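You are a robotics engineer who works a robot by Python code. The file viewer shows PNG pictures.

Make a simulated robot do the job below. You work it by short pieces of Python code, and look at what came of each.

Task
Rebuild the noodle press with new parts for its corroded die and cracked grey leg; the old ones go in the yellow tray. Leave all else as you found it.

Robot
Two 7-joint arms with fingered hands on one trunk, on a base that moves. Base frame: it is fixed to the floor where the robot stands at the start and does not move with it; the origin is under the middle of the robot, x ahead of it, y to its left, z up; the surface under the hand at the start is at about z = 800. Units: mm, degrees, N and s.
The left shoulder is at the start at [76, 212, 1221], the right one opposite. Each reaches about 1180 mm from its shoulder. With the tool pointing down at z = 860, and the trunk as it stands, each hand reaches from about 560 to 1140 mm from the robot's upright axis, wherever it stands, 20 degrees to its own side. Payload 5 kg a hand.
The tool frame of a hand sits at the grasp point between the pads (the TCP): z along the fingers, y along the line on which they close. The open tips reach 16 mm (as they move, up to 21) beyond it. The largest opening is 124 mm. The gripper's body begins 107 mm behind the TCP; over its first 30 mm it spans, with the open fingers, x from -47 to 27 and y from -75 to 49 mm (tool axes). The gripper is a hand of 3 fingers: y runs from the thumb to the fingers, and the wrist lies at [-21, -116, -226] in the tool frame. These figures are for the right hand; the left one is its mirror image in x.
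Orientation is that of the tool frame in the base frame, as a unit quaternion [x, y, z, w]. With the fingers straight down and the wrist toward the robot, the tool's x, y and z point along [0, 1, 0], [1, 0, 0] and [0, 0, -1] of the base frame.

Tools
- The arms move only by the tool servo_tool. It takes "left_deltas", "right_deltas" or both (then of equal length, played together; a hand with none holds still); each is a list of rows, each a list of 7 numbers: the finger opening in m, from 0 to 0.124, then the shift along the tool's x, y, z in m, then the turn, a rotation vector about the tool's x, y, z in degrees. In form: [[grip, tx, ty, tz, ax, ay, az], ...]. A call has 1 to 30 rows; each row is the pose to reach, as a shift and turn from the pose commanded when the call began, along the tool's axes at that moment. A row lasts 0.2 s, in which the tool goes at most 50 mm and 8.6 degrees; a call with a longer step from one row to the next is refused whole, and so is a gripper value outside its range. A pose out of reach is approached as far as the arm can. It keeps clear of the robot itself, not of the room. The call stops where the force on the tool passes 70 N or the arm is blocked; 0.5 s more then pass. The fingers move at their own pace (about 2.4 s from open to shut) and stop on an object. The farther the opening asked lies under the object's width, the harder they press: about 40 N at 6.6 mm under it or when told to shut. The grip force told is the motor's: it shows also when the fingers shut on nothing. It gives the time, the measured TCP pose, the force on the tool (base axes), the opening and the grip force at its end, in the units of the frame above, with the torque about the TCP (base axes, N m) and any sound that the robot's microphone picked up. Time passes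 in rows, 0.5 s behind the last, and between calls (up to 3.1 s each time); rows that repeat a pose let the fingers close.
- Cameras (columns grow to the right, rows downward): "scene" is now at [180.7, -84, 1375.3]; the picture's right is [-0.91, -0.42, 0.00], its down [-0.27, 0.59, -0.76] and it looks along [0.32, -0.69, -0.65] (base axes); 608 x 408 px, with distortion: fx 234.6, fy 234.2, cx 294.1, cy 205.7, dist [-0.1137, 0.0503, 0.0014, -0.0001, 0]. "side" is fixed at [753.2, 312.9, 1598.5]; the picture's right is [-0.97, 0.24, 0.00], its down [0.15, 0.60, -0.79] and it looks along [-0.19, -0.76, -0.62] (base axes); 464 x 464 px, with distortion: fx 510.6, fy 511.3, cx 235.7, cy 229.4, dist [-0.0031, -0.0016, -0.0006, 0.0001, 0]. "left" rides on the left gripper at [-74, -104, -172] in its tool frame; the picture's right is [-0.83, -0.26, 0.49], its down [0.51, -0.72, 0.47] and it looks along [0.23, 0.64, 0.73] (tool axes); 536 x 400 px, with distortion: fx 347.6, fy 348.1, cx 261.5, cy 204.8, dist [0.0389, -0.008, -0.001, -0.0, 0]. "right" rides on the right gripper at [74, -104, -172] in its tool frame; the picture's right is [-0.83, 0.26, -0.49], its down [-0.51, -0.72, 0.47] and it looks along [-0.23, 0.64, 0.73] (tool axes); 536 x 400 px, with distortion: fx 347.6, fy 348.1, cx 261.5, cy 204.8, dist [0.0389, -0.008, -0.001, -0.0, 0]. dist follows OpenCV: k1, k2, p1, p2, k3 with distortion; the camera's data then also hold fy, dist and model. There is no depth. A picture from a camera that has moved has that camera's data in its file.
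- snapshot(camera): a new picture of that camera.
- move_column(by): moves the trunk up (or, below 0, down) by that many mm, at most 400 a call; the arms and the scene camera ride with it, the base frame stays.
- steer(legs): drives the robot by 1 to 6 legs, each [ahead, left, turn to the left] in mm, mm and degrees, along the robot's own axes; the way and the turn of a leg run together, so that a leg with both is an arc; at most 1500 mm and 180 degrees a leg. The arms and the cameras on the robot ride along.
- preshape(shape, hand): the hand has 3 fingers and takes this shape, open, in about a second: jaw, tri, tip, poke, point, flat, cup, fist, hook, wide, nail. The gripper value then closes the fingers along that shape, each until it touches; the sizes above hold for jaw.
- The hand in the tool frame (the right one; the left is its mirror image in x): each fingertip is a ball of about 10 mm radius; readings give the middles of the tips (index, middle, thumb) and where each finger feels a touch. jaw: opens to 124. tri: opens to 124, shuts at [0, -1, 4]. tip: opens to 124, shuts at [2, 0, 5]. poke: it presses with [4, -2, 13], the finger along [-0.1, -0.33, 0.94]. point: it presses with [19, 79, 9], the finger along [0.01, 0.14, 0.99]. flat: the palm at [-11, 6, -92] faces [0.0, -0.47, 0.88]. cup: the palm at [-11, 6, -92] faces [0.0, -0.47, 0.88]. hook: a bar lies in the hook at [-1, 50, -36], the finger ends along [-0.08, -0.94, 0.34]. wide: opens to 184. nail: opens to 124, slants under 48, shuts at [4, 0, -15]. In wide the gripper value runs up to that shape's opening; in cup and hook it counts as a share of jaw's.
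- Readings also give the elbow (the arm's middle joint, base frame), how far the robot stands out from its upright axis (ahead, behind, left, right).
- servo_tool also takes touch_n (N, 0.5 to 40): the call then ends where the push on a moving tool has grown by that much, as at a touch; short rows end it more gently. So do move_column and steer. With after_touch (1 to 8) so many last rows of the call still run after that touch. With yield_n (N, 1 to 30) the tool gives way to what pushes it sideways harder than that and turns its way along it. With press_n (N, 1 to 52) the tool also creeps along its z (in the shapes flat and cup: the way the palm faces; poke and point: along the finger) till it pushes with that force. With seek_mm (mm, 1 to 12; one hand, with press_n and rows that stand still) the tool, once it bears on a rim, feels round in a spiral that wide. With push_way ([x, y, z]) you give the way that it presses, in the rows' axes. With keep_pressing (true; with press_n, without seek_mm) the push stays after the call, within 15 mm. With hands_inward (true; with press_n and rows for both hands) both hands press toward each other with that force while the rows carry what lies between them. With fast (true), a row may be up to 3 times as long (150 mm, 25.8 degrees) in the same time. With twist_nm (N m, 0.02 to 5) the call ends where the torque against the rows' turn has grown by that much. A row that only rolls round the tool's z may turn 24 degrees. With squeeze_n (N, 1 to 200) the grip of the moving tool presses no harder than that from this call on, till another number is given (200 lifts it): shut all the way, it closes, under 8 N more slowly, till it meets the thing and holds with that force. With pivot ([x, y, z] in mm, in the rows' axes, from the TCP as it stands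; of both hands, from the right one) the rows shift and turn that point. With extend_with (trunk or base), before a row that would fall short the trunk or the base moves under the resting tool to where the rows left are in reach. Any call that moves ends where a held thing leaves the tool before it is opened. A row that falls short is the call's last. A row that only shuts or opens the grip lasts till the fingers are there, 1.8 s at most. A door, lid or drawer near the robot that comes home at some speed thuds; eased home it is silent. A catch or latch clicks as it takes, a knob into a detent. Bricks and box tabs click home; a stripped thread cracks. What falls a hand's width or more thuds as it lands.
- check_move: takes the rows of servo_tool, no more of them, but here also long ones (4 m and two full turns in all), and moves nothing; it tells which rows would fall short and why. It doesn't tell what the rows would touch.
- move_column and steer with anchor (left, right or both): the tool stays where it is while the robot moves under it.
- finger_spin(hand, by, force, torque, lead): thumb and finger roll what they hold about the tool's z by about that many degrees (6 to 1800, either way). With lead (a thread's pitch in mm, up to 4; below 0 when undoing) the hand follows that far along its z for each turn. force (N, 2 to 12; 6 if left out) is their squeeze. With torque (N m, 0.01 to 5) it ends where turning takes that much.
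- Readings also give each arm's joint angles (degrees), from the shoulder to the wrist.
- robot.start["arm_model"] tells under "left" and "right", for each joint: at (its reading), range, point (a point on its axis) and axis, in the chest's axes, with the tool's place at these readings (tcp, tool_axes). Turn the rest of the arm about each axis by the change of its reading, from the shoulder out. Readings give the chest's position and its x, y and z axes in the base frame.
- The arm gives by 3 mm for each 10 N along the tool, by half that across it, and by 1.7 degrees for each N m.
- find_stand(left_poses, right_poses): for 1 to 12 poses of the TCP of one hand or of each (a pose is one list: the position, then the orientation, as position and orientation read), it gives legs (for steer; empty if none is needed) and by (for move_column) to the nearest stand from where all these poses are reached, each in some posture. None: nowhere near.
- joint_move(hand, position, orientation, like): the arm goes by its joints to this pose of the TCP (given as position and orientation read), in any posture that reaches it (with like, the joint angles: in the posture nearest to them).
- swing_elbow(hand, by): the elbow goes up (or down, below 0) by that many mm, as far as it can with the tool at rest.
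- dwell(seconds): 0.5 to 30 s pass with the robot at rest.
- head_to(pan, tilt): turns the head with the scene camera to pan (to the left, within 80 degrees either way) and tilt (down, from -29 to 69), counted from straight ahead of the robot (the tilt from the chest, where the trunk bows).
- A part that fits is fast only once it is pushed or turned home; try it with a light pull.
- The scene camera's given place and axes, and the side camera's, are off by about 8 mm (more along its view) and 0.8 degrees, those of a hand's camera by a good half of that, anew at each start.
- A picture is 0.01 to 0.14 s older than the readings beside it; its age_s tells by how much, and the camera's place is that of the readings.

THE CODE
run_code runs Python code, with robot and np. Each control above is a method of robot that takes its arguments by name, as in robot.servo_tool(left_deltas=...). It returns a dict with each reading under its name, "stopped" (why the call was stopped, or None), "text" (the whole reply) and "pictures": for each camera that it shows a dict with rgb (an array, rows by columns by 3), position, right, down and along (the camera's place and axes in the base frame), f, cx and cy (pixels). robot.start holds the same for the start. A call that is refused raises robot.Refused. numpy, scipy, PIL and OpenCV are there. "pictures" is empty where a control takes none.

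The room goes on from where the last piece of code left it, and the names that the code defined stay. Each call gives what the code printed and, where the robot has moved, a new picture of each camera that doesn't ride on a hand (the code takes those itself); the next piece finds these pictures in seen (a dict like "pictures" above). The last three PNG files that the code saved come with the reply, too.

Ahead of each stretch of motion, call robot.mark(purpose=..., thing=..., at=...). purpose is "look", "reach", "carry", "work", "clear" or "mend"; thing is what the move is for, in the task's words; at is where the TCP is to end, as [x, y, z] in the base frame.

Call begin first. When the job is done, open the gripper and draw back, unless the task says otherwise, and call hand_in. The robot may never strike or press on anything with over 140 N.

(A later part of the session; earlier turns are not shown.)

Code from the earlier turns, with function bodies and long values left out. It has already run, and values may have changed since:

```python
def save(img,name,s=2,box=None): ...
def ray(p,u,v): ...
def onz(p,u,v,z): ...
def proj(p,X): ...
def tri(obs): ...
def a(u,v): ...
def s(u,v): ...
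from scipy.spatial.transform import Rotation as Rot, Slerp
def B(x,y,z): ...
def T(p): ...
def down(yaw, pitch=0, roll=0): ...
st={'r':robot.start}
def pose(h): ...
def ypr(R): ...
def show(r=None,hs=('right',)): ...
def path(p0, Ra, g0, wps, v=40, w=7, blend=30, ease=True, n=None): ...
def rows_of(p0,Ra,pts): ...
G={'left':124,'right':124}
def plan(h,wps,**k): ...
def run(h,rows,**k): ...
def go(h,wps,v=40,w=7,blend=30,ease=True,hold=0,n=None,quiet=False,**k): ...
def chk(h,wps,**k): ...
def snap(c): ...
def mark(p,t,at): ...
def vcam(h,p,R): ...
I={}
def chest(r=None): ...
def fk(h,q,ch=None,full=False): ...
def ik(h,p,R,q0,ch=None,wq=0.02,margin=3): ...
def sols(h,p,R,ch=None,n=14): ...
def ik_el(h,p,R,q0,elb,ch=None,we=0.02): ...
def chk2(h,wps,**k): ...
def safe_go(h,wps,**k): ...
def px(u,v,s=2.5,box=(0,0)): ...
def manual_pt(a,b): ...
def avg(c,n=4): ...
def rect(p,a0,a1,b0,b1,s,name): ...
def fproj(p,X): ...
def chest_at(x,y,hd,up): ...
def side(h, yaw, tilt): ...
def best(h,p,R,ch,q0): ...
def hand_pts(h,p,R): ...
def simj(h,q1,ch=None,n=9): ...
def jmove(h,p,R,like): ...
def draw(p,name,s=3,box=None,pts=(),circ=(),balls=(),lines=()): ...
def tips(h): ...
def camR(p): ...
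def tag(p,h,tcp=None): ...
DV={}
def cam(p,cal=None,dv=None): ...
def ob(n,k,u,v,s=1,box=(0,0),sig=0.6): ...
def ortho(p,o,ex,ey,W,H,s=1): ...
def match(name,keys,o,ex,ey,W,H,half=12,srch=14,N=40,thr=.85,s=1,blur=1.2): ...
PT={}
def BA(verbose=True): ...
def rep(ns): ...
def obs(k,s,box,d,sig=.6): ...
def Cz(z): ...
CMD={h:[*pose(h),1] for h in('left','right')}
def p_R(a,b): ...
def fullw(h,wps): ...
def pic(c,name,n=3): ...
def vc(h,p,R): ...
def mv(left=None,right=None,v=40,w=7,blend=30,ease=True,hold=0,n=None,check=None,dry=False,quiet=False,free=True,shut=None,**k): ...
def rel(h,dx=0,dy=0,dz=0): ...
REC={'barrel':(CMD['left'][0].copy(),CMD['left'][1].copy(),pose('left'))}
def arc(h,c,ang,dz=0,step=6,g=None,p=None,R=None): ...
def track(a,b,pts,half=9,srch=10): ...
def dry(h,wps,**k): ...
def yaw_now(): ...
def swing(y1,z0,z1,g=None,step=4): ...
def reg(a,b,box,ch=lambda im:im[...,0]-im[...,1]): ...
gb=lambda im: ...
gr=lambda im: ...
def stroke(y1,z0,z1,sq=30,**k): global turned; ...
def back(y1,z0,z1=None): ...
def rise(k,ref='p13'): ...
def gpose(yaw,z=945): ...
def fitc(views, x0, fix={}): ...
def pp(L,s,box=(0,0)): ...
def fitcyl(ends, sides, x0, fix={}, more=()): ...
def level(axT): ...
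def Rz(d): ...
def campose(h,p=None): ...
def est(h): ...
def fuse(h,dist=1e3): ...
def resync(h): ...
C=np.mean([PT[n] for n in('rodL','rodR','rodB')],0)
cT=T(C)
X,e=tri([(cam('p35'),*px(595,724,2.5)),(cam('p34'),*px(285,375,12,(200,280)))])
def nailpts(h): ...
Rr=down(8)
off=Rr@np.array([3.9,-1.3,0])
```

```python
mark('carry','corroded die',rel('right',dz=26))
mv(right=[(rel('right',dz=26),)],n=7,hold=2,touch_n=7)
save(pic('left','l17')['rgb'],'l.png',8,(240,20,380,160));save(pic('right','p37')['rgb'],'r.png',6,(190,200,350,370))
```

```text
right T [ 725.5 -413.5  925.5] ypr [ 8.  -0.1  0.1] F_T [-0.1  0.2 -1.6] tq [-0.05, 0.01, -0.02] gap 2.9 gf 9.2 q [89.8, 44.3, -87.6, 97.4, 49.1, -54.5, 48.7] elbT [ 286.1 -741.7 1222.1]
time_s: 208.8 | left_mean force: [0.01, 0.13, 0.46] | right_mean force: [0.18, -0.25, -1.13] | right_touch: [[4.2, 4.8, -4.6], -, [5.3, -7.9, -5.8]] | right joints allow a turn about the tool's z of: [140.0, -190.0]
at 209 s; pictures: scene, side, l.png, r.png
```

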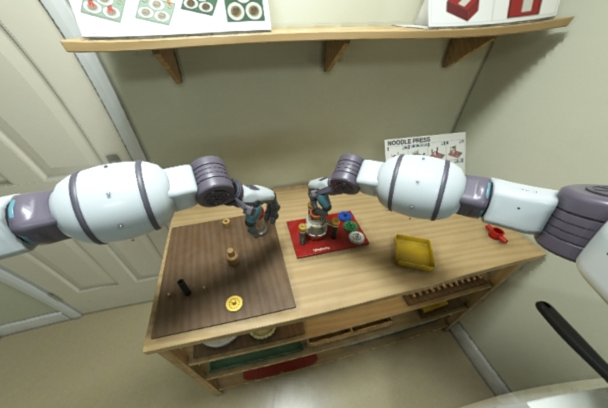

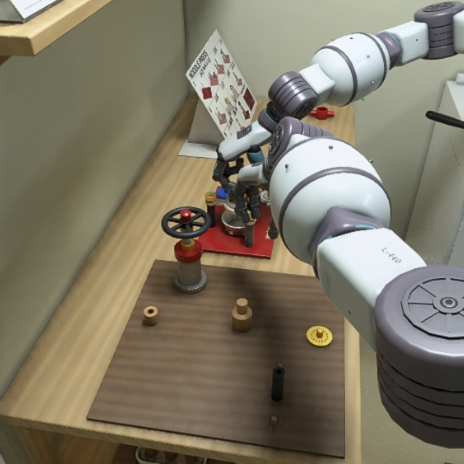

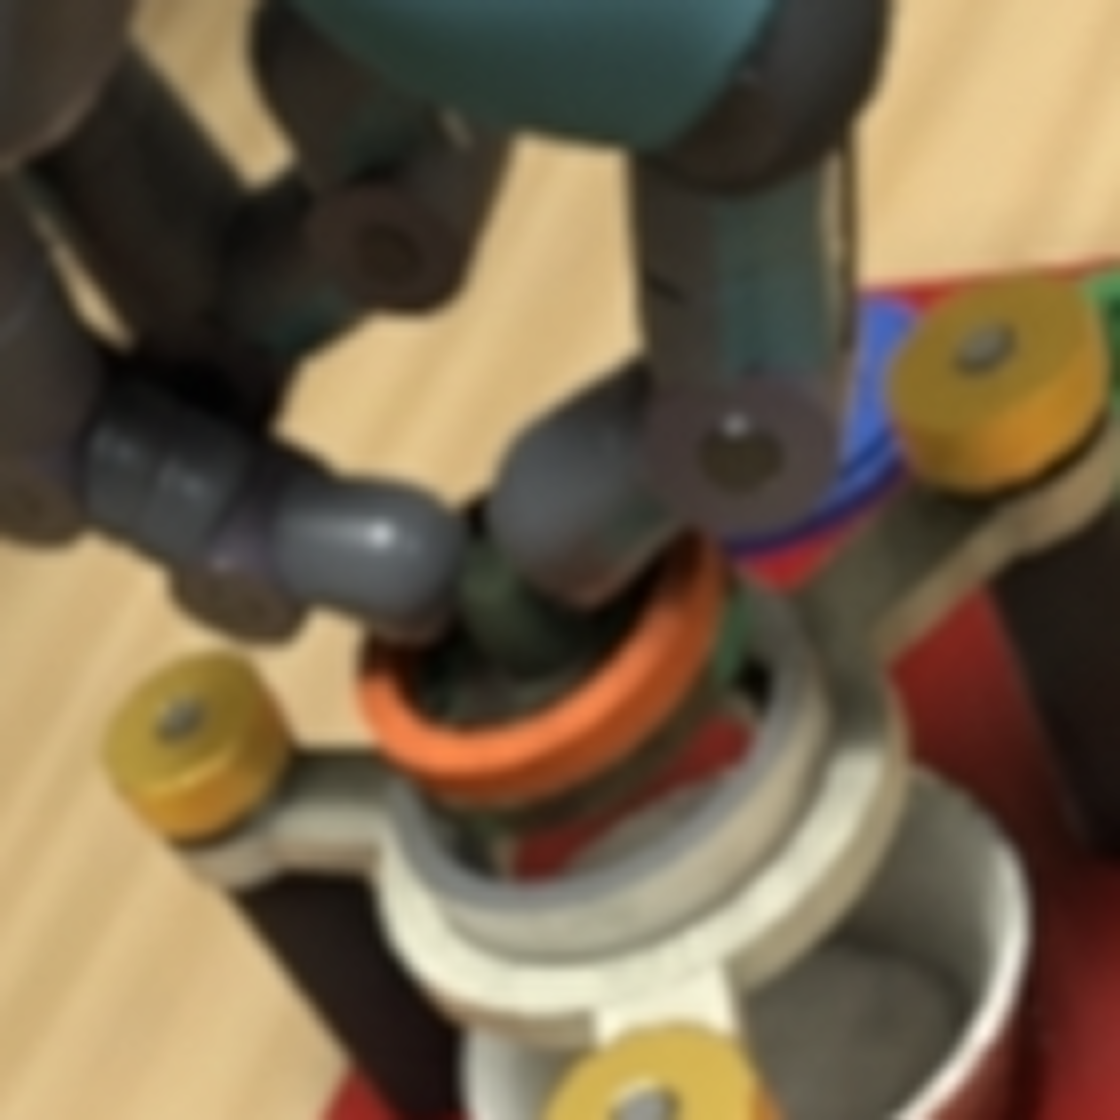

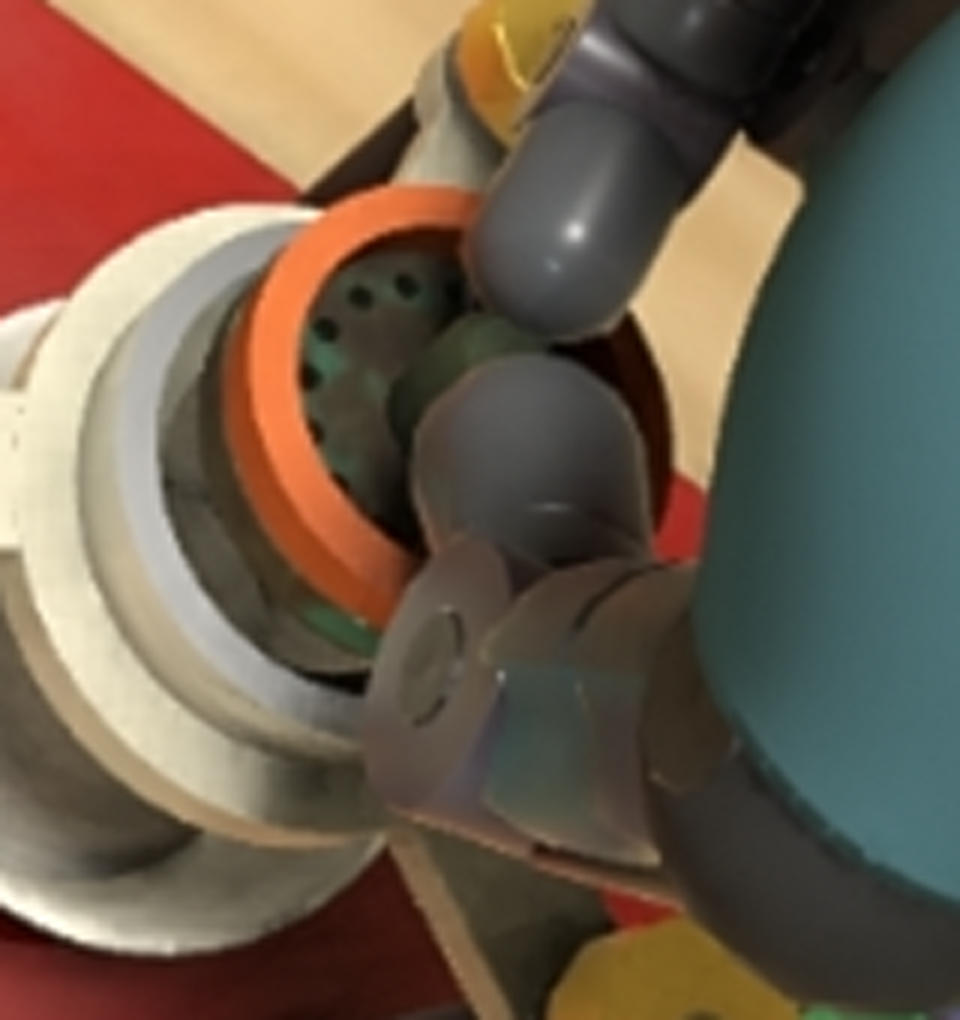

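```python
save(I['s2']['rgb'],'a.png',10,(385,225,445,280))
for u,v in [(833,243),(1043,312),(912,428),(697,345)]:
    print([T(onz(cam('d2'),*px(u,v,6,(170,110)),z)) for z in(820,828)])
print('bottom',T(onz(cam('d2'),*px(905,463,6,(170,110)),801)))
print('p3 corner',T(onz(cam('p3'),*px(320,733,2),824)))
print(tri([(cam('p3'),*px(320,733,2)),(cam('d2'),*px(697,345,6,(170,110)))]))
```

```text
[array([ 572.9, -823.3,  820. ]), array([ 572.7, -808.7,  828. ])]
[array([ 465.6, -770.4,  820. ]), array([ 466.5, -756.4,  828. ])]
[array([ 525.8, -651.9,  820. ]), array([ 526.1, -639.1,  828. ])]
[array([ 632.7, -710.3,  820. ]), array([ 631.9, -697. ,  828. ])]
bottom [ 527.2 -650.7  801. ]
p3 corner [ 632.  -702.3  824. ]
(array([ 293.3, -898. ,  824.8]), [0.2, 0.2])
at 209 s; pictures: a.png
```

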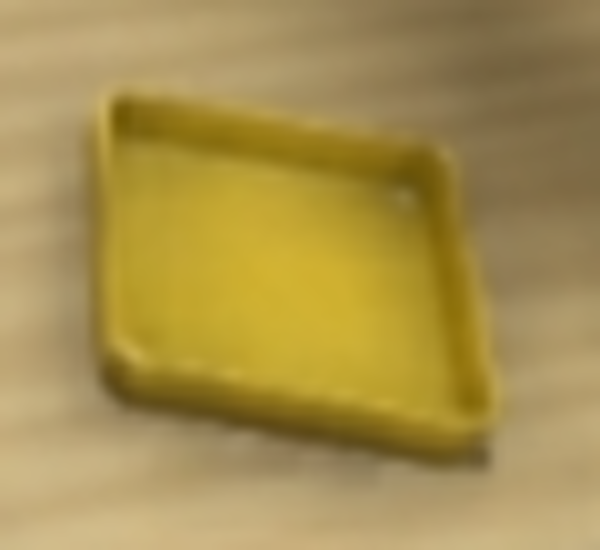

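```python
Rr=down(18);TD=B(552,-742,0)-Rr@np.array([4.5,-1.5,0])
mark('carry','corroded die',TD+[0,0,818])
mv(right=[(rel('right',dz=40),),(TD+[0,0,930],Rr),(TD+[0,0,838],Rr)],v=34,blend=60)
save(pic('right','p38')['rgb'],'r.png',2)
mv(right=[(TD+[0,0,812],)],n=8,ease=False,touch_n=2.5)
```

```text
right T [ 552.4 -745.   837.2] ypr [17.6 -0.1 -0.2] F_T [ 0.3  0.7 -0.7] tq [0.02, -0.01, 0.01] gap 2.9 gf 9.3 q [82.6, 75.3, -93.1, 94.1, 86.7, -27.0, -8.5] elbT [  59.3 -855.2 1265. ]
time_s: 212.7 | right_touch: [[5.3, 5.5, -4.9], -, [5.4, -8.2, -6.3]] | right joints allow a turn about the tool's z of: [0.0, 0.0]
STOPPED: stopped in row 8 (right hand): the force on the tool changed by as much as was asked; the commanded pose now lies on the row's line, as far along as the tool got
right T [ 554.6 -745.2  817.3] ypr [17.6 -0.1 -0.2] F_T [-1.   0.8 -1.2] tq [0.03, -0.01, -0.03] gap 3.9 gf 9.1 q [80.9, 74.1, -93.0, 92.4, 86.9, -25.4, -9.3] elbT [  65.5 -854.5 1253.5]
time_s: 214.8 | right_touch: [[5.4, 4.0, -6.1], -, [6.2, -7.6, -6.4]] | right joints allow a turn about the tool's z of: [0.0, 0.0] | stopped in row 8 (right hand): the force on the tool changed by as much as was asked; the commanded pose now lies on the row's line, as far along as the tool got
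at 215 s; pictures: scene, side, r.png
```

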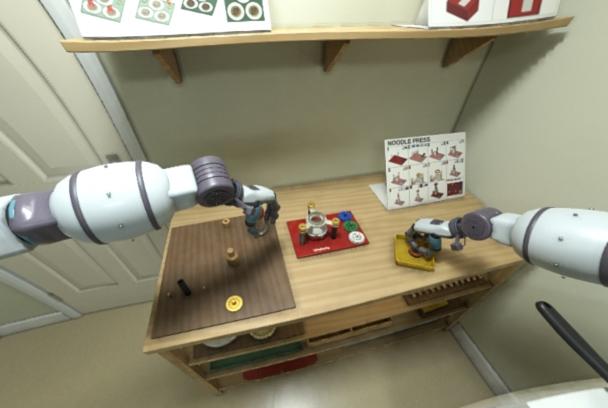

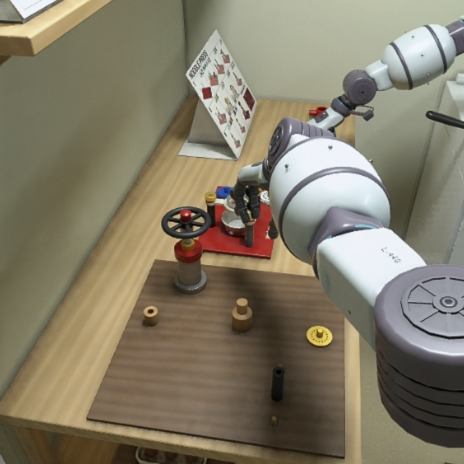

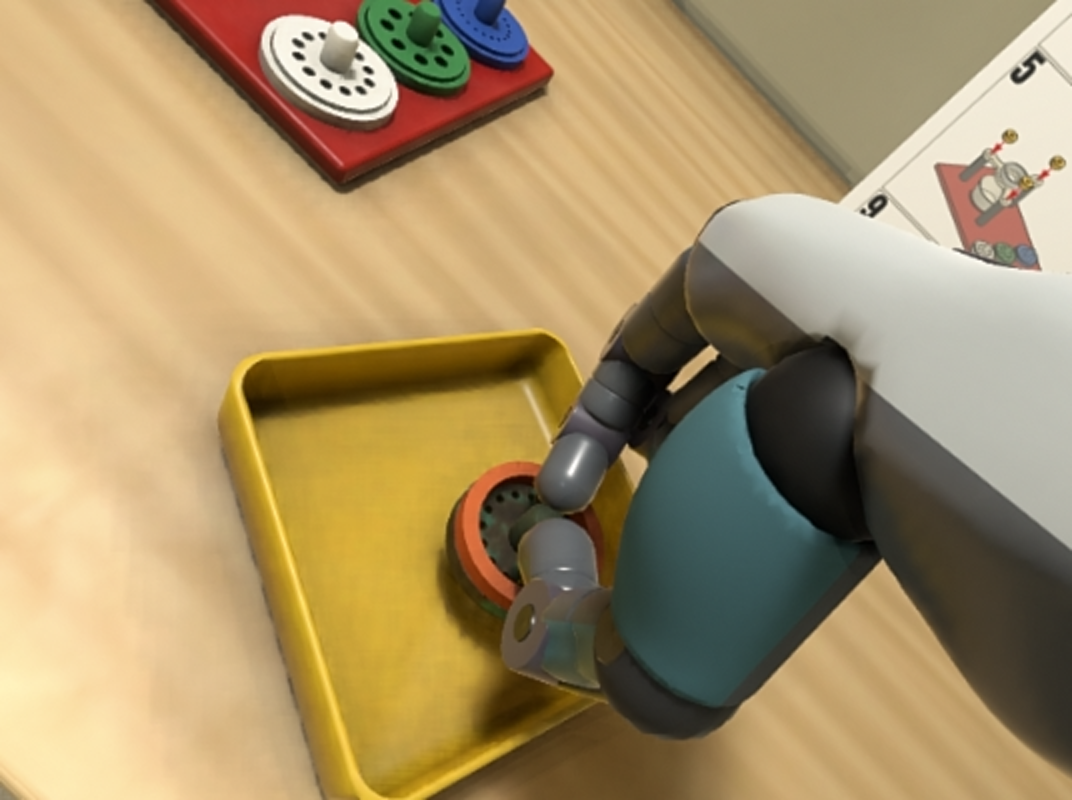

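```python
print(st['r']['right_fingertips'])
mark('clear','corroded die',rel('right',dz=70))
mv(right=[(CMD['right'][0],None,3)],n=1,shut=19,quiet=True,free=False)
mv(right=[(rel('right',dz=12),None,20),(rel('right',dz=70),None,54)],v=25,blend=10,hold=1)
print(st['r']['right_fingertips'],st['r']['right_finger_gap'])
save(pic('right','p39')['rgb'],'r.png',5,(170,160,370,400))
r=robot.preshape(shape='tip',hand='right');st['r']=r;G['right']=124
NR=PT['rodR'].copy();NL=PT['rodL'].copy();NB=PT['rodB'].copy()
Rn=down(-10)
def at(p,z): return np.array([p[0],p[1],z])
mark('reach','front right nut',at(NR,904))
mv(right=[(B(620,-580,965),down(5),70),(at(NR,955),Rn,46),(at(NR,935),Rn,44)],v=36,blend=50)
print(st['r']['right_fingertips'],nailpts('right'))
save(pic('right','p40')['rgb'],'r2.png',2)
```

```text
[[5.5, 11.2, -14.4], [-12.6, -2.6, -70.8], [2.7, -14.7, -15.9]]
right T [ 554.8 -746.1  886.9] ypr [17.6 -0.1 -0.2] F_T [-0.5 -0.3  0.1] tq [0.02, 0.02, 0.01] gap 52.2 gf 0.0 q [84.0, 77.6, -89.3, 97.1, 86.7, -32.2, -7.6] elbT [  43.2 -863.4 1276.1]
time_s: 217.8 | right joints allow a turn about the tool's z of: [170.0, -160.0]
[[1.7, 36.5, -9.6], [-13.5, -5.1, -56.5], [2.1, -38.6, -12.2]] 52.2
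right T [ 685.4 -467.9  936.7] ypr [-10.    0.4   0.2] F_T [ 0.3 -0.1  0.2] tq [-0.03, -0.02, 0.01] gap 45.1 gf 0.0 q [88.1, 49.9, -86.1, 105.0, 41.1, -65.2, 67.7] elbT [ 248.8 -771.8 1224.4]
time_s: 221.6 | right joints allow a turn about the tool's z of: [120.0, -210.0]
[[0.8, 31.4, 5.2], [-13.5, -5.1, -56.5], [0.4, -34.0, 4.4]] [array([ 716.5, -472.6,  931.7]), array([ 677.7, -480.4,  993.1]), array([ 652.1, -461.6,  932.1])]
at 222 s; pictures: scene, side, r.png, r2.png
```

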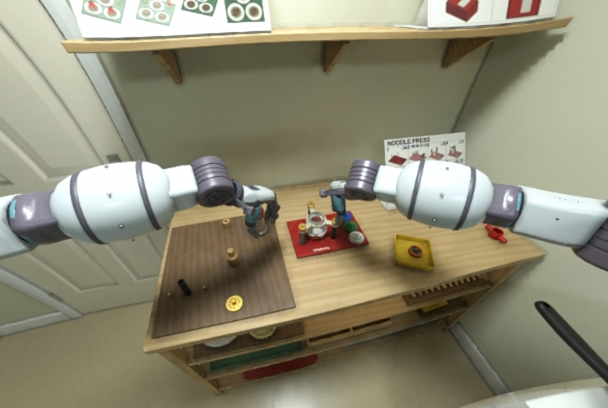

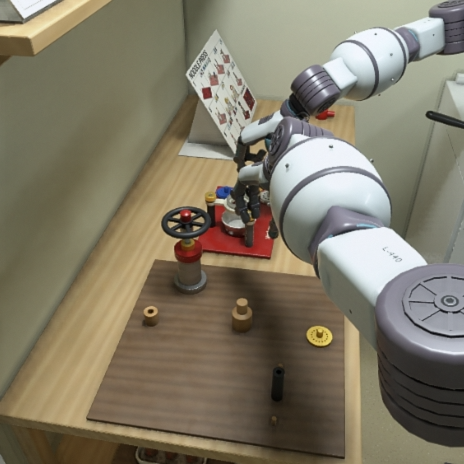

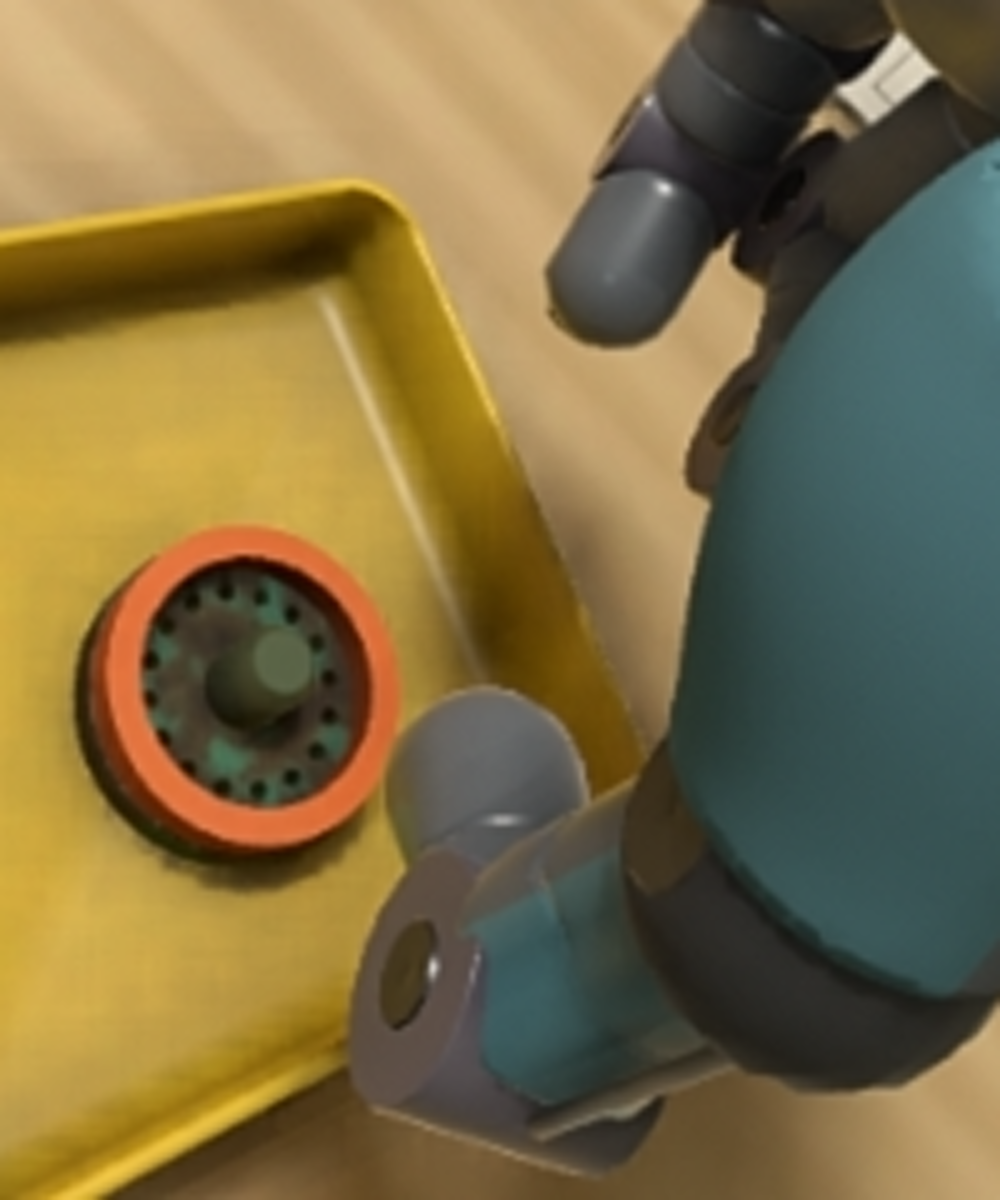

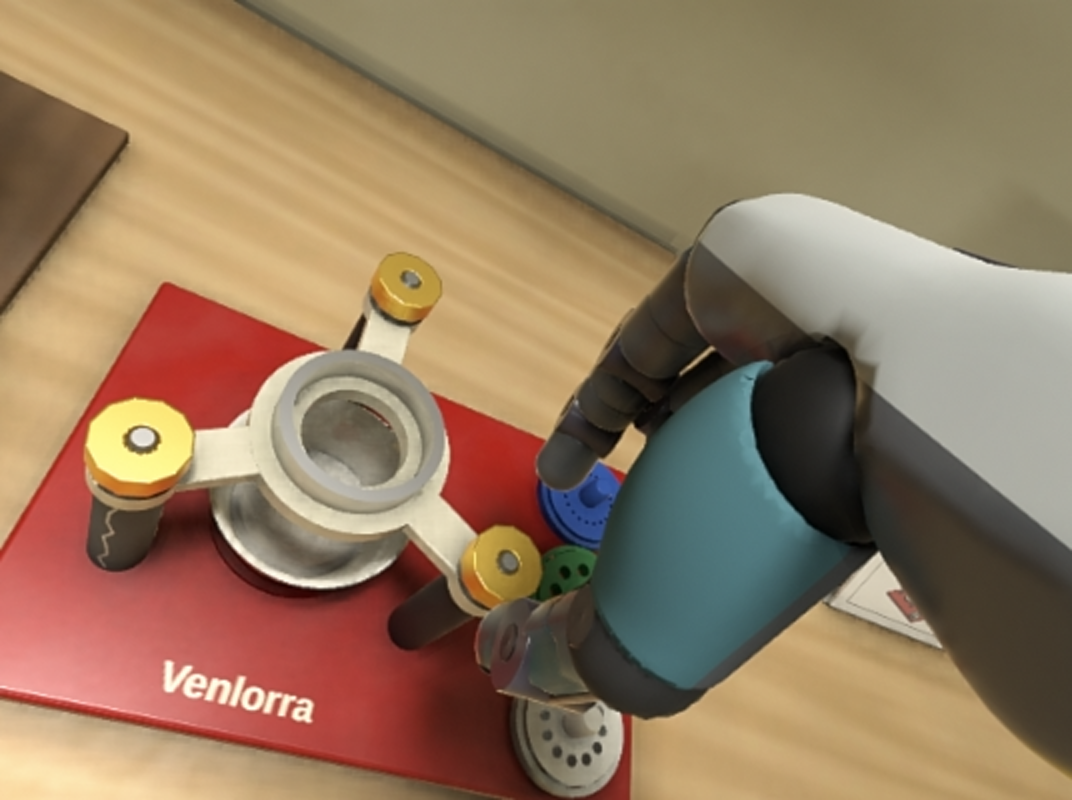

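```python
obs('p40',2,(0,0),dict(rodB=(410,280),rodL=(143,437),rodR=(508,561),matBR=(129,133),baseBL=(166,282)))
nm=BA(False);C=np.mean([PT[n] for n in('rodL','rodR','rodB')],0);cT=T(C);print('centre',cT,DV['p40']);rep(['rodR'])
NR=PT['rodR'].copy();NL=PT['rodL'].copy();NB=PT['rodB'].copy()
def pinch_at(h,p,z,R): return at(p,z)-R@np.array([1.2 if h=='right' else -1.2,-1.2,0])
resync('right');CMD['right'][2]=2
mv(right=[(pinch_at('right',NR,905.5,Rn),Rn,38)],v=12,hold=1)
print(nailpts('right'),T(NR))
```

```text
rms 0.4070356423694428
centre [ 723.  -408.6  905.9] [0.1 0.4 0.1 0.  0.  0.1]
rodR [ 687.8 -469.3  905.9] {'p2': 1.0, 'p3': 0.3, 's2': 0.1, 'd2': 0.2, 's0': 0.3, 'l2': 0.3, 'p5': 0.1, 'p27': 0.4, 'l13': 0.1, 'p35': 0.5, 'p40': 0.1}
right T [ 690.9 -472.2  904.8] ypr [-10.   -0.1  -0.2] F_T [ 0.1  0.4 -0.4] tq [-0.04, 0.0, 0.01] gap 39.0 gf 0.0 q [85.8, 49.0, -86.3, 102.4, 39.4, -63.1, 67.4] elbT [ 250.9 -766.9 1207.9]
time_s: 223.0 | right joints allow a turn about the tool's z of: [120.0, -210.0]
[array([ 719.6, -476.4,  900. ]), array([ 685.2, -484.8,  961. ]), array([ 661.6, -467.4,  901. ])] [ 687.8 -469.3  905.9]
at 223 s; pictures: scene, side
```

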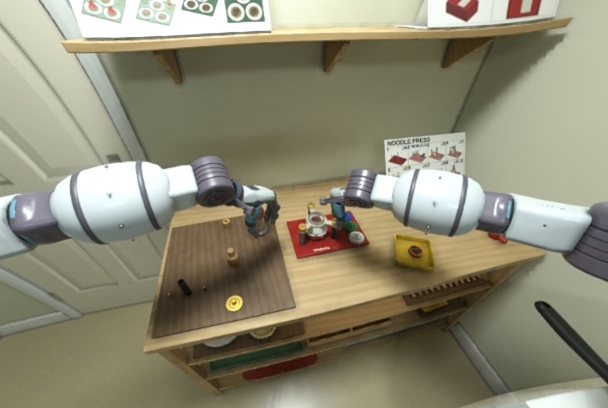

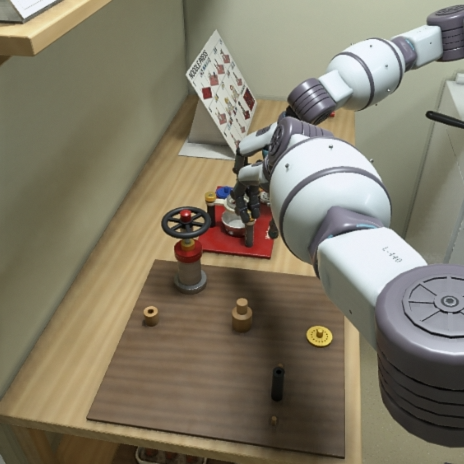

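```python
def fuse(h,dist=1e3):
    p,R=est(h);c=CMD[h];k=0.15 if dist>90 else 0.45
    c[0]=c[0]+(p-c[0])*k
    c[1]=Rot.from_rotvec(Rot.from_matrix(R@c[1].T).as_rotvec()*0.3).as_matrix()@c[1]
resync('right')
mv(right=[(pinch_at('right',NR,905.5,Rn),Rn,30)],n=2,ease=False,quiet=True)
print(nailpts('right'))
pic('left','l18')
def spin(h,**k):
    r=robot.finger_spin(hand=h,**k);st['r']=r;resync(h);G[h]=r[h+'_finger_gap'];show(r,(h,));print(r[h+'_fingertips']);return r
mark('work','front right nut',CMD['right'][0])
r=spin('right',by=-720,lead=-1.5,force=8)
save(pic('right','p41')['rgb'],'r.png',6,(200,190,350,370));save(pic('left','l19')['rgb'],'l.png',8,(300,10,420,130))
```

```text
[array([ 714. , -474.6,  900.9]), array([ 682.3, -483. ,  964.4]), array([ 660.3, -465.9,  904. ])]
right T [ 687.6 -469.5  912.2] ypr [179.7  -0.9   1.8] F_T [-0.3  0.6  0. ] tq [-0.02, -0.01, 0.0] gap 78.7 gf 0.0 q [90.6, 23.0, -82.8, 56.3, 92.1, -115.2, -151.2] elbT [ 393.3 -596.6 1204.6]
time_s: 292.4 | left_mean force: [-0.05, -0.08, 0.15] | right_mean force: [0.18, 0.1, 0.04] | fingers rolled: -617.0 | strokes: 5
[[-0.1, 48.9, 4.7], [-13.3, -3.8, -57.6], [0.1, -50.9, 3.4]]
at 292 s; pictures: scene, side, r.png, l.png
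```

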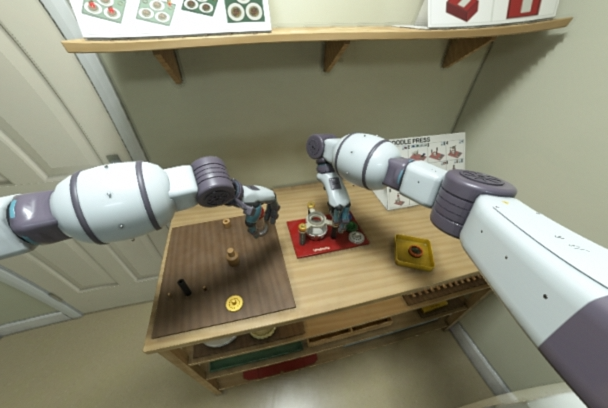

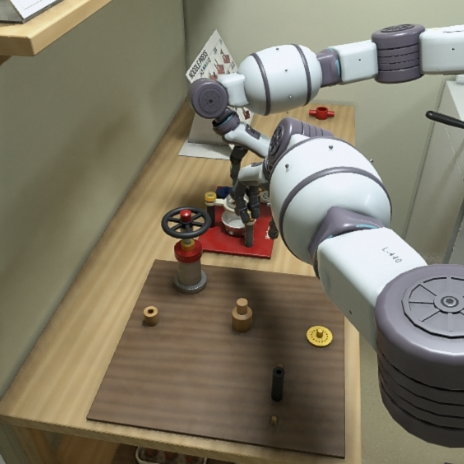

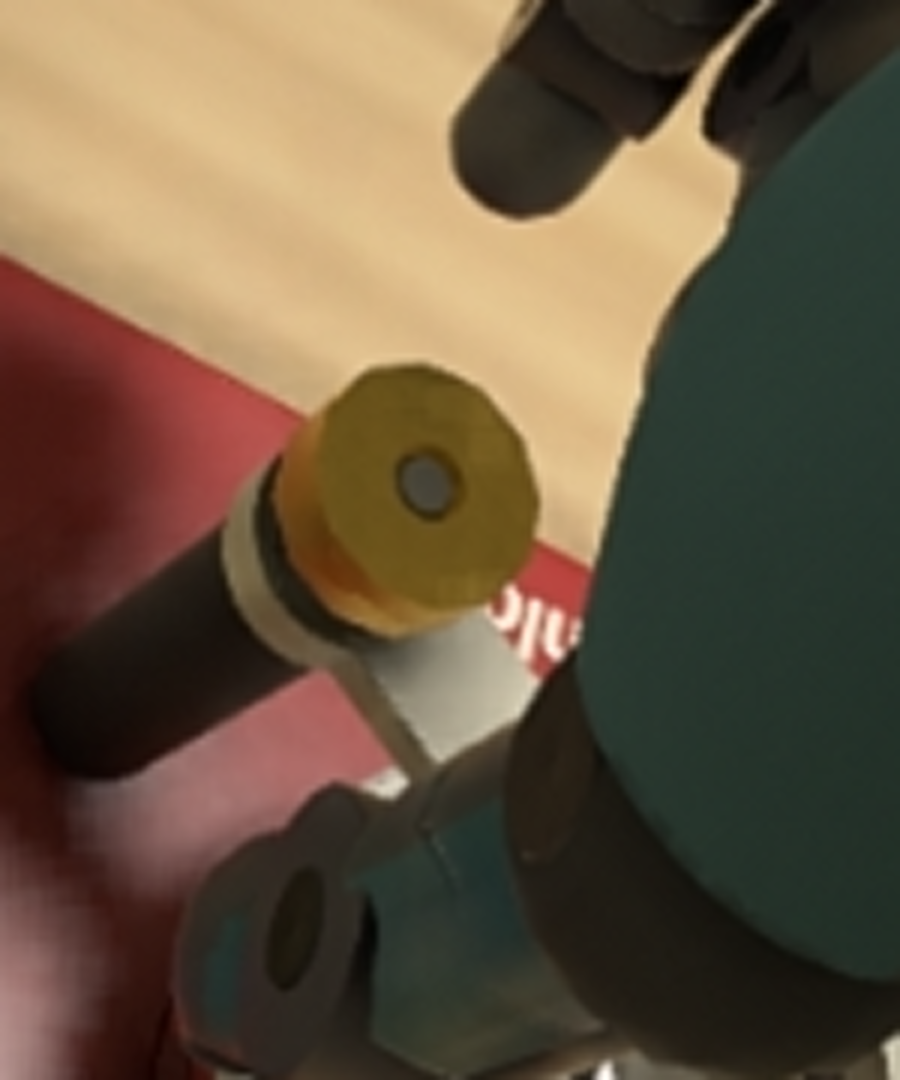

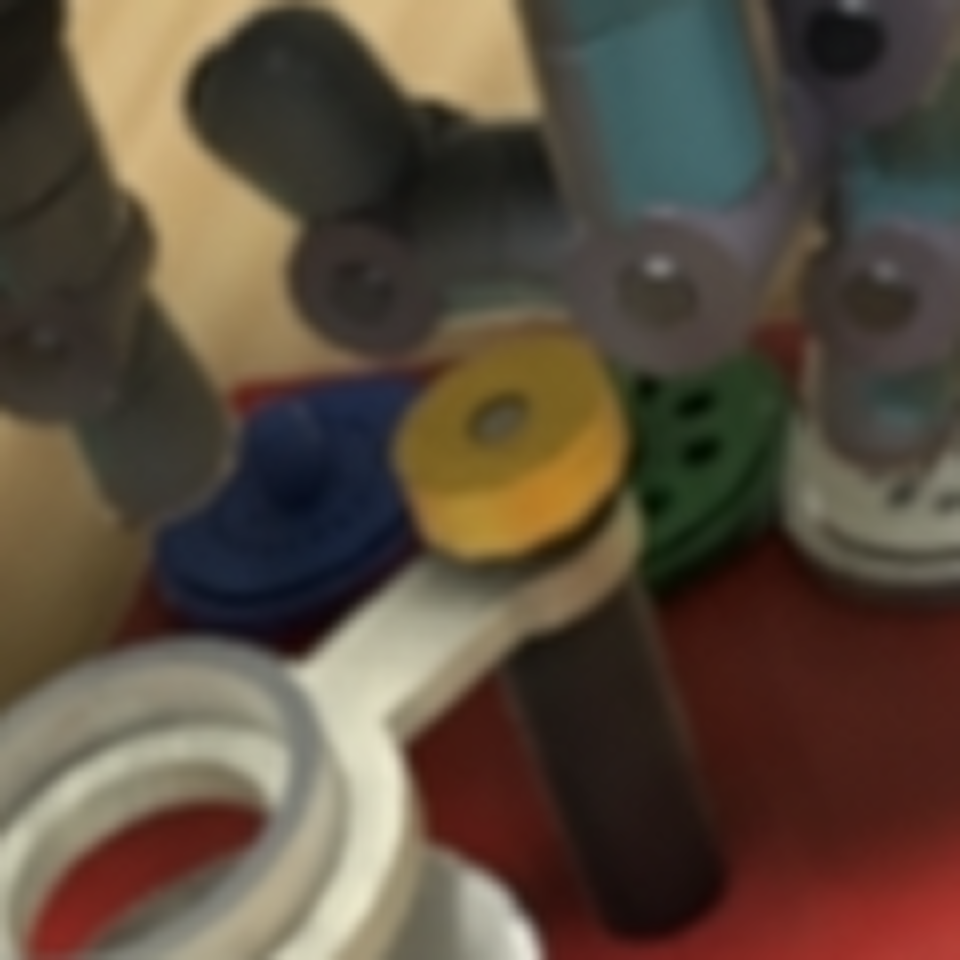

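```python
print(st['r']['text'].split('right_elbow')[1][:600])
q=cam('p41');b1=(200,190)
print('rod',T(NR),fproj(q,NR),px(426,486,6,b1), fproj(cam('l19'),NR),px(497,424,8,(300,10)))
d1=np.array(px(426,486,6,b1))-fproj(q,NR)[0]
top=[p_-d1 for p_ in pp([(415,363),(480,385),(530,450),(537,525),(505,585),(440,610),(365,575),(320,500),(325,415),(365,372)],6,b1)]
nT=T(NR);print(fitc([(q,top)],[nT[0],nT[1],907,13],dict(x=nT[0],y=nT[1])))
q0=cam('p40');top0=pp([(505,526),(535,540),(542,570),(528,594),(497,594),(474,565),(480,535)],2)
print(fitc([(q0,top0)],[nT[0],nT[1],907,13],dict(x=nT[0],y=nT[1])))
save(np.hstack([I[k]['rgb'][35:100,335:395] for k in('l15','l19')]),'l.png',10)
p0=at(NR,908)
for a in(-200,-230,-260):
    t=robot.check_move(right_deltas=[[0.04,0,0,0,0,0,-a*i/13] for i in range(1,8)]+[[0.04,0,0,0,0,0,-a*i/13] for i in range(8,14)])['text'];print(a,t[:200])
```

```text
: [117.9, -704.8, 1204.6]
trunk travel left (down, up): [-516.0, 47.0]
robot x, y, heading: [-96.7, -144.5, -31.6]
stands out: [929.0, 260.0, 603.0, 451.0]
chest position: [-81.9, -155.1, 1336.2]
chest axes: [[0.814, -0.5016, -0.2929], [0.5246, 0.8513, 0.0], [0.2494, -0.1537, 0.9561]]
head pan, tilt: [-5.1, 42.0]
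fingers rolled: -617.0
strokes: 5
rod [ 687.8 -469.3  905.9] [[269.8 271.3]] (270.5833333333333, 270.5833333333333) [[362.2  62. ]] (361.6875, 62.5625)
(array([ 687.8, -469.3,  907. ,   13.8]), 0.37)
(array([ 687.8, -469.3,  906.7,   13.5]), 0.66)
-200 every row is in reach
right fingertips at the last pose, as now bent (base frame): [[474.0, -742.0, 908.0], [426.0, -712.0, 969.0], [402.0, -672.0, 907.0]]
-230 every row is in reach
right fingertips at the last pose, as now bent (base frame): [[452.0, -755.0, 909.0], [425.0, -705.0, 969.0], [424.0, -659.0, 907.0]]
-260 every row is in reach
right fingertips at the last pose, as now bent (base frame): [[426.0, -755.0, 909.0], [427.0, -699.0, 969.0], [451.0, -658.0, 907.0]]
at 292 s; pictures: scene, side, l.png
```

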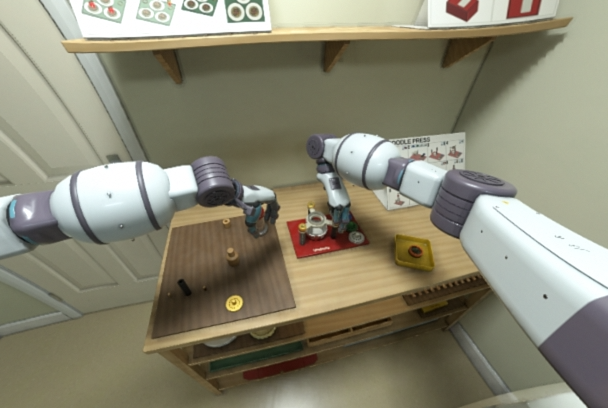

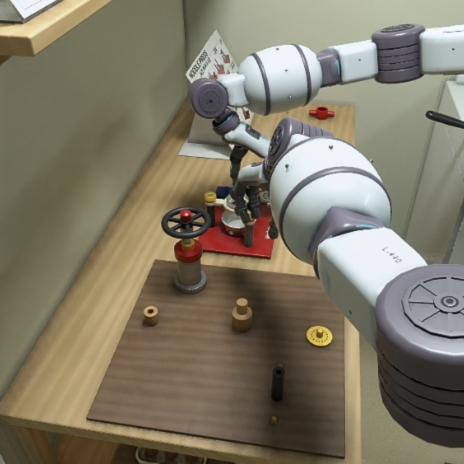

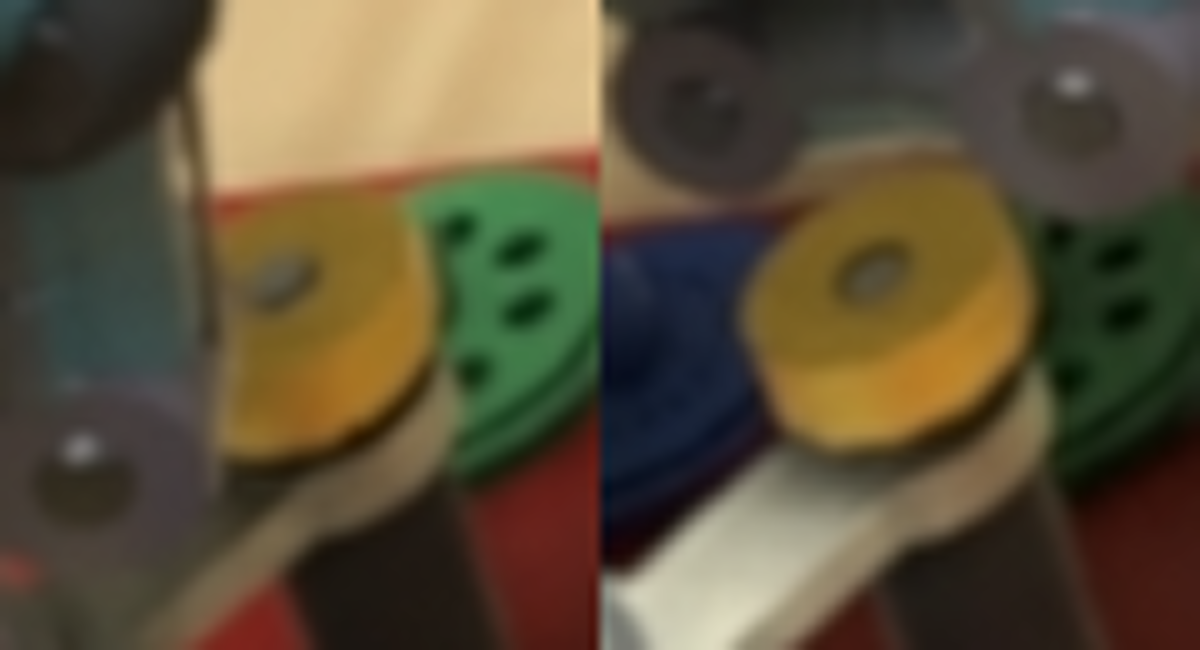

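```python
def yawof(h): return YAW[h]
YAW={'right':180,'left':-45}
def rolls(y0,y1,step=20):
    n=int(np.ceil(abs(y1-y0)/step))+1;wt=np.ones(n);wt[0]=.6;wt[-1]=.4
    return list(y0+(y1-y0)*np.cumsum(wt)/wt.sum())
def raw(h,pts,**k):
    rows=rows_of(*CMD[h][:2],pts)
    r=robot.servo_tool(**{h+'_deltas':[[float(x) for x in q] for q in rows]},**k);st['r']=r;G[h]=pts[-1][2]
    if r['stopped'] or 'out of reach' in r['text']: resync(h);YAW[h]=YAW[h]+((ypr(CMD[h][1])[0]-YAW[h]+180)%360-180)
    else: CMD[h][0],CMD[h][1]=pts[-1][0],pts[-1][1]
    return r
def brief(h,r):
    ex=[l for l in r['text'].split('\n') if any(w in l for w in('sound','reach','hear','click','crack','thud','left the'))]
    print(h,'T',T(r[h+'_position']),'yaw',round(ypr(pose(h)[1])[0],1),'mF',T(r.get(h+'_mean force',r[h+'_wrist_force'])),'tq',r[h+'_wrist_torque'],'gap',r[h+'_finger_gap'],'t',r['time_s'],r['stopped'],ex)
def undo(h,rod,z,ya,yb,gopen=34,pull=4,sq=12,back=True):
    p=at(rod,z);pts=[]
    if back:
        pts+=[(p,down(YAW[h]),G[h]),(p,down(YAW[h]),gopen)]
        pts+=[(p,down(y),gopen) for y in rolls(YAW[h],ya)]
    else: pts+=[(p,down(ya),min(G[h],gopen))]
    pts+=[(p,down(ya),0)]+[(p,down(y),0) for y in rolls(ya,yb)]
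    pts+=[(p+[0,0,pull],down(yb),0)]*3
    if len(pts)>30:
        i=[k for k,x in enumerate(pts) if x[2]==0 and k>1][0];r=raw(h,pts[:i]);YAW[h]=ya
        if r['stopped']: brief(h,r);return r
        pts=pts[i:]
    YAW[h]=yb;r=raw(h,pts,squeeze_n=sq);brief(h,r);return r
mark('work','front right nut',at(NR,911))
r=undo('right',NR,907.5,-60,140)
print(r['right_joint angles'],T(r['right_elbow']),r.get('right_touch'))
save(np.hstack([I['l15']['rgb'][25:100,325:405],pic('left','l20')['rgb'][25:100,325:405]]),'l.png',8)
```

```text
right T [ 686.3 -471.7  908.5] yaw 140.2 mF [-5.2 -6.1 -4.5] tq [0.04, 0.01, -0.04] gap 18.1 t 301.2 None []
[91.7, 28.7, -86.3, 55.6, 112.7, -99.2, -121.0] [ 367.  -644.6 1221.6] [[2.1, 11.9, 3.9], None, [1.1, -11.4, 2.6]]
at 301 s; pictures: scene, side, l.png
```

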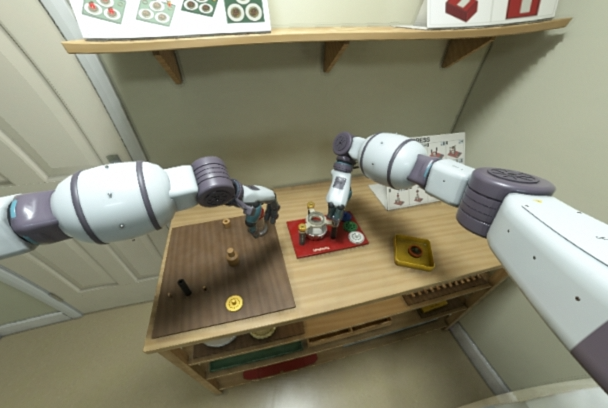

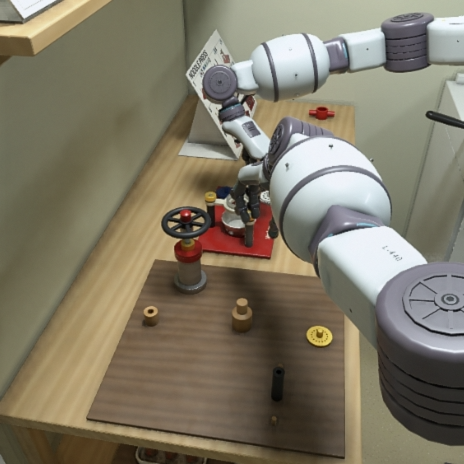

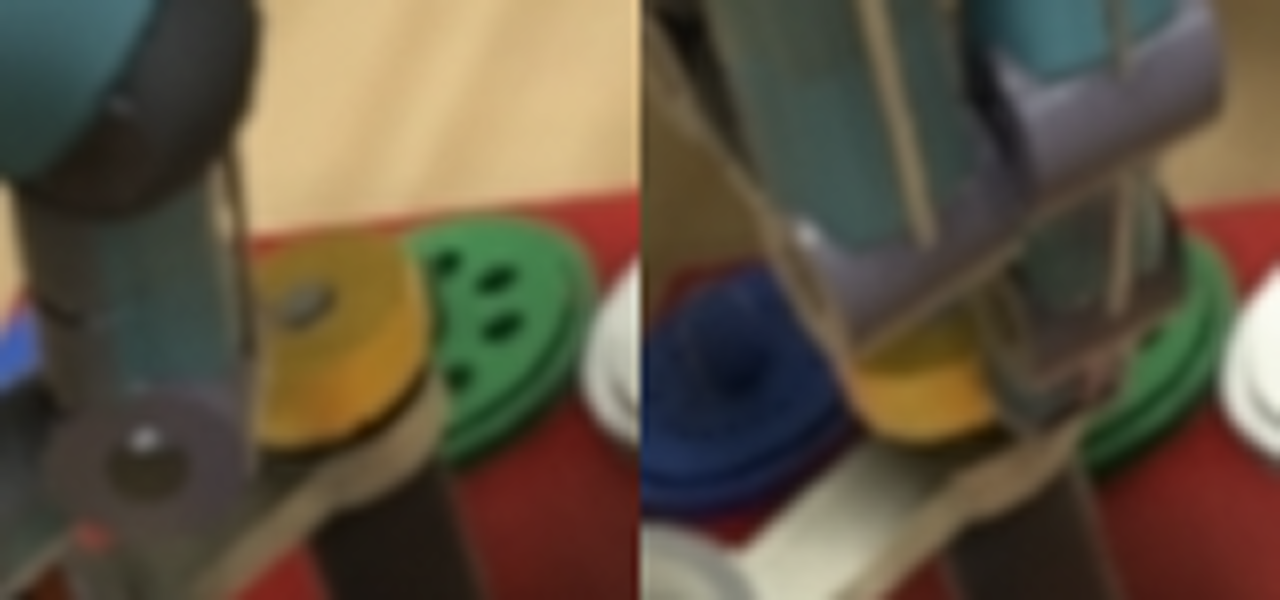

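```python
def undo(h,rod,z,ya,yb,gopen=34,pull=5,sq=12,back=True):
    p=at(rod,z)
    if back:
        pts=[(p,down(YAW[h]),G[h]),(p,down(YAW[h]),gopen)]+[(p,down(y),gopen) for y in rolls(YAW[h],ya,22)]
        YAW[h]=ya;r=raw(h,pts)
        if r['stopped']: brief(h,r);return r
    pts=[(p,down(ya),min(G[h],gopen)),(p,down(ya),0)]+[(p,down(y),0) for y in rolls(ya,yb)]+[(p+[0,0,pull],down(yb),0)]*3
    YAW[h]=yb;r=raw(h,pts,squeeze_n=sq);brief(h,r);return r
zn=908.2;tot=817
for i in range(3):
    r=undo('right',NR,zn,-60,140);tot+=200;zn+=.75
    if r['stopped'] or r['right_mean force'][2]>-2.2: break
print(tot,r.get('right_touch'))
save(np.hstack([I['l15']['rgb'][25:100,325:405],pic('left','l21')['rgb'][25:100,325:405]]),'l.png',8)
save(pic('right','p42')['rgb'],'r.png',6,(200,190,350,370))
```

```text
right T [ 687.9 -469.   910. ] yaw 139.9 mF [ 0.  -2.1 -8.1] tq [0.03, 0.01, -0.01] gap 20.8 t 309.9 None []
right T [ 687.8 -470.   909. ] yaw 140.2 mF [-2.9 -1.1 -7.3] tq [-0.01, 0.03, -0.04] gap 18.0 t 318.8 None []
right T [ 688.5 -468.7  910.8] yaw 140.0 mF [-0.1 -2.2 -6.7] tq [-0.01, 0.04, 0.0] gap 23.9 t 327.4 None []
1417 [[1.3, 12.9, 5.3], None, [2.2, -13.1, 3.1]]
at 327 s; pictures: scene, side, l.png, r.png
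```

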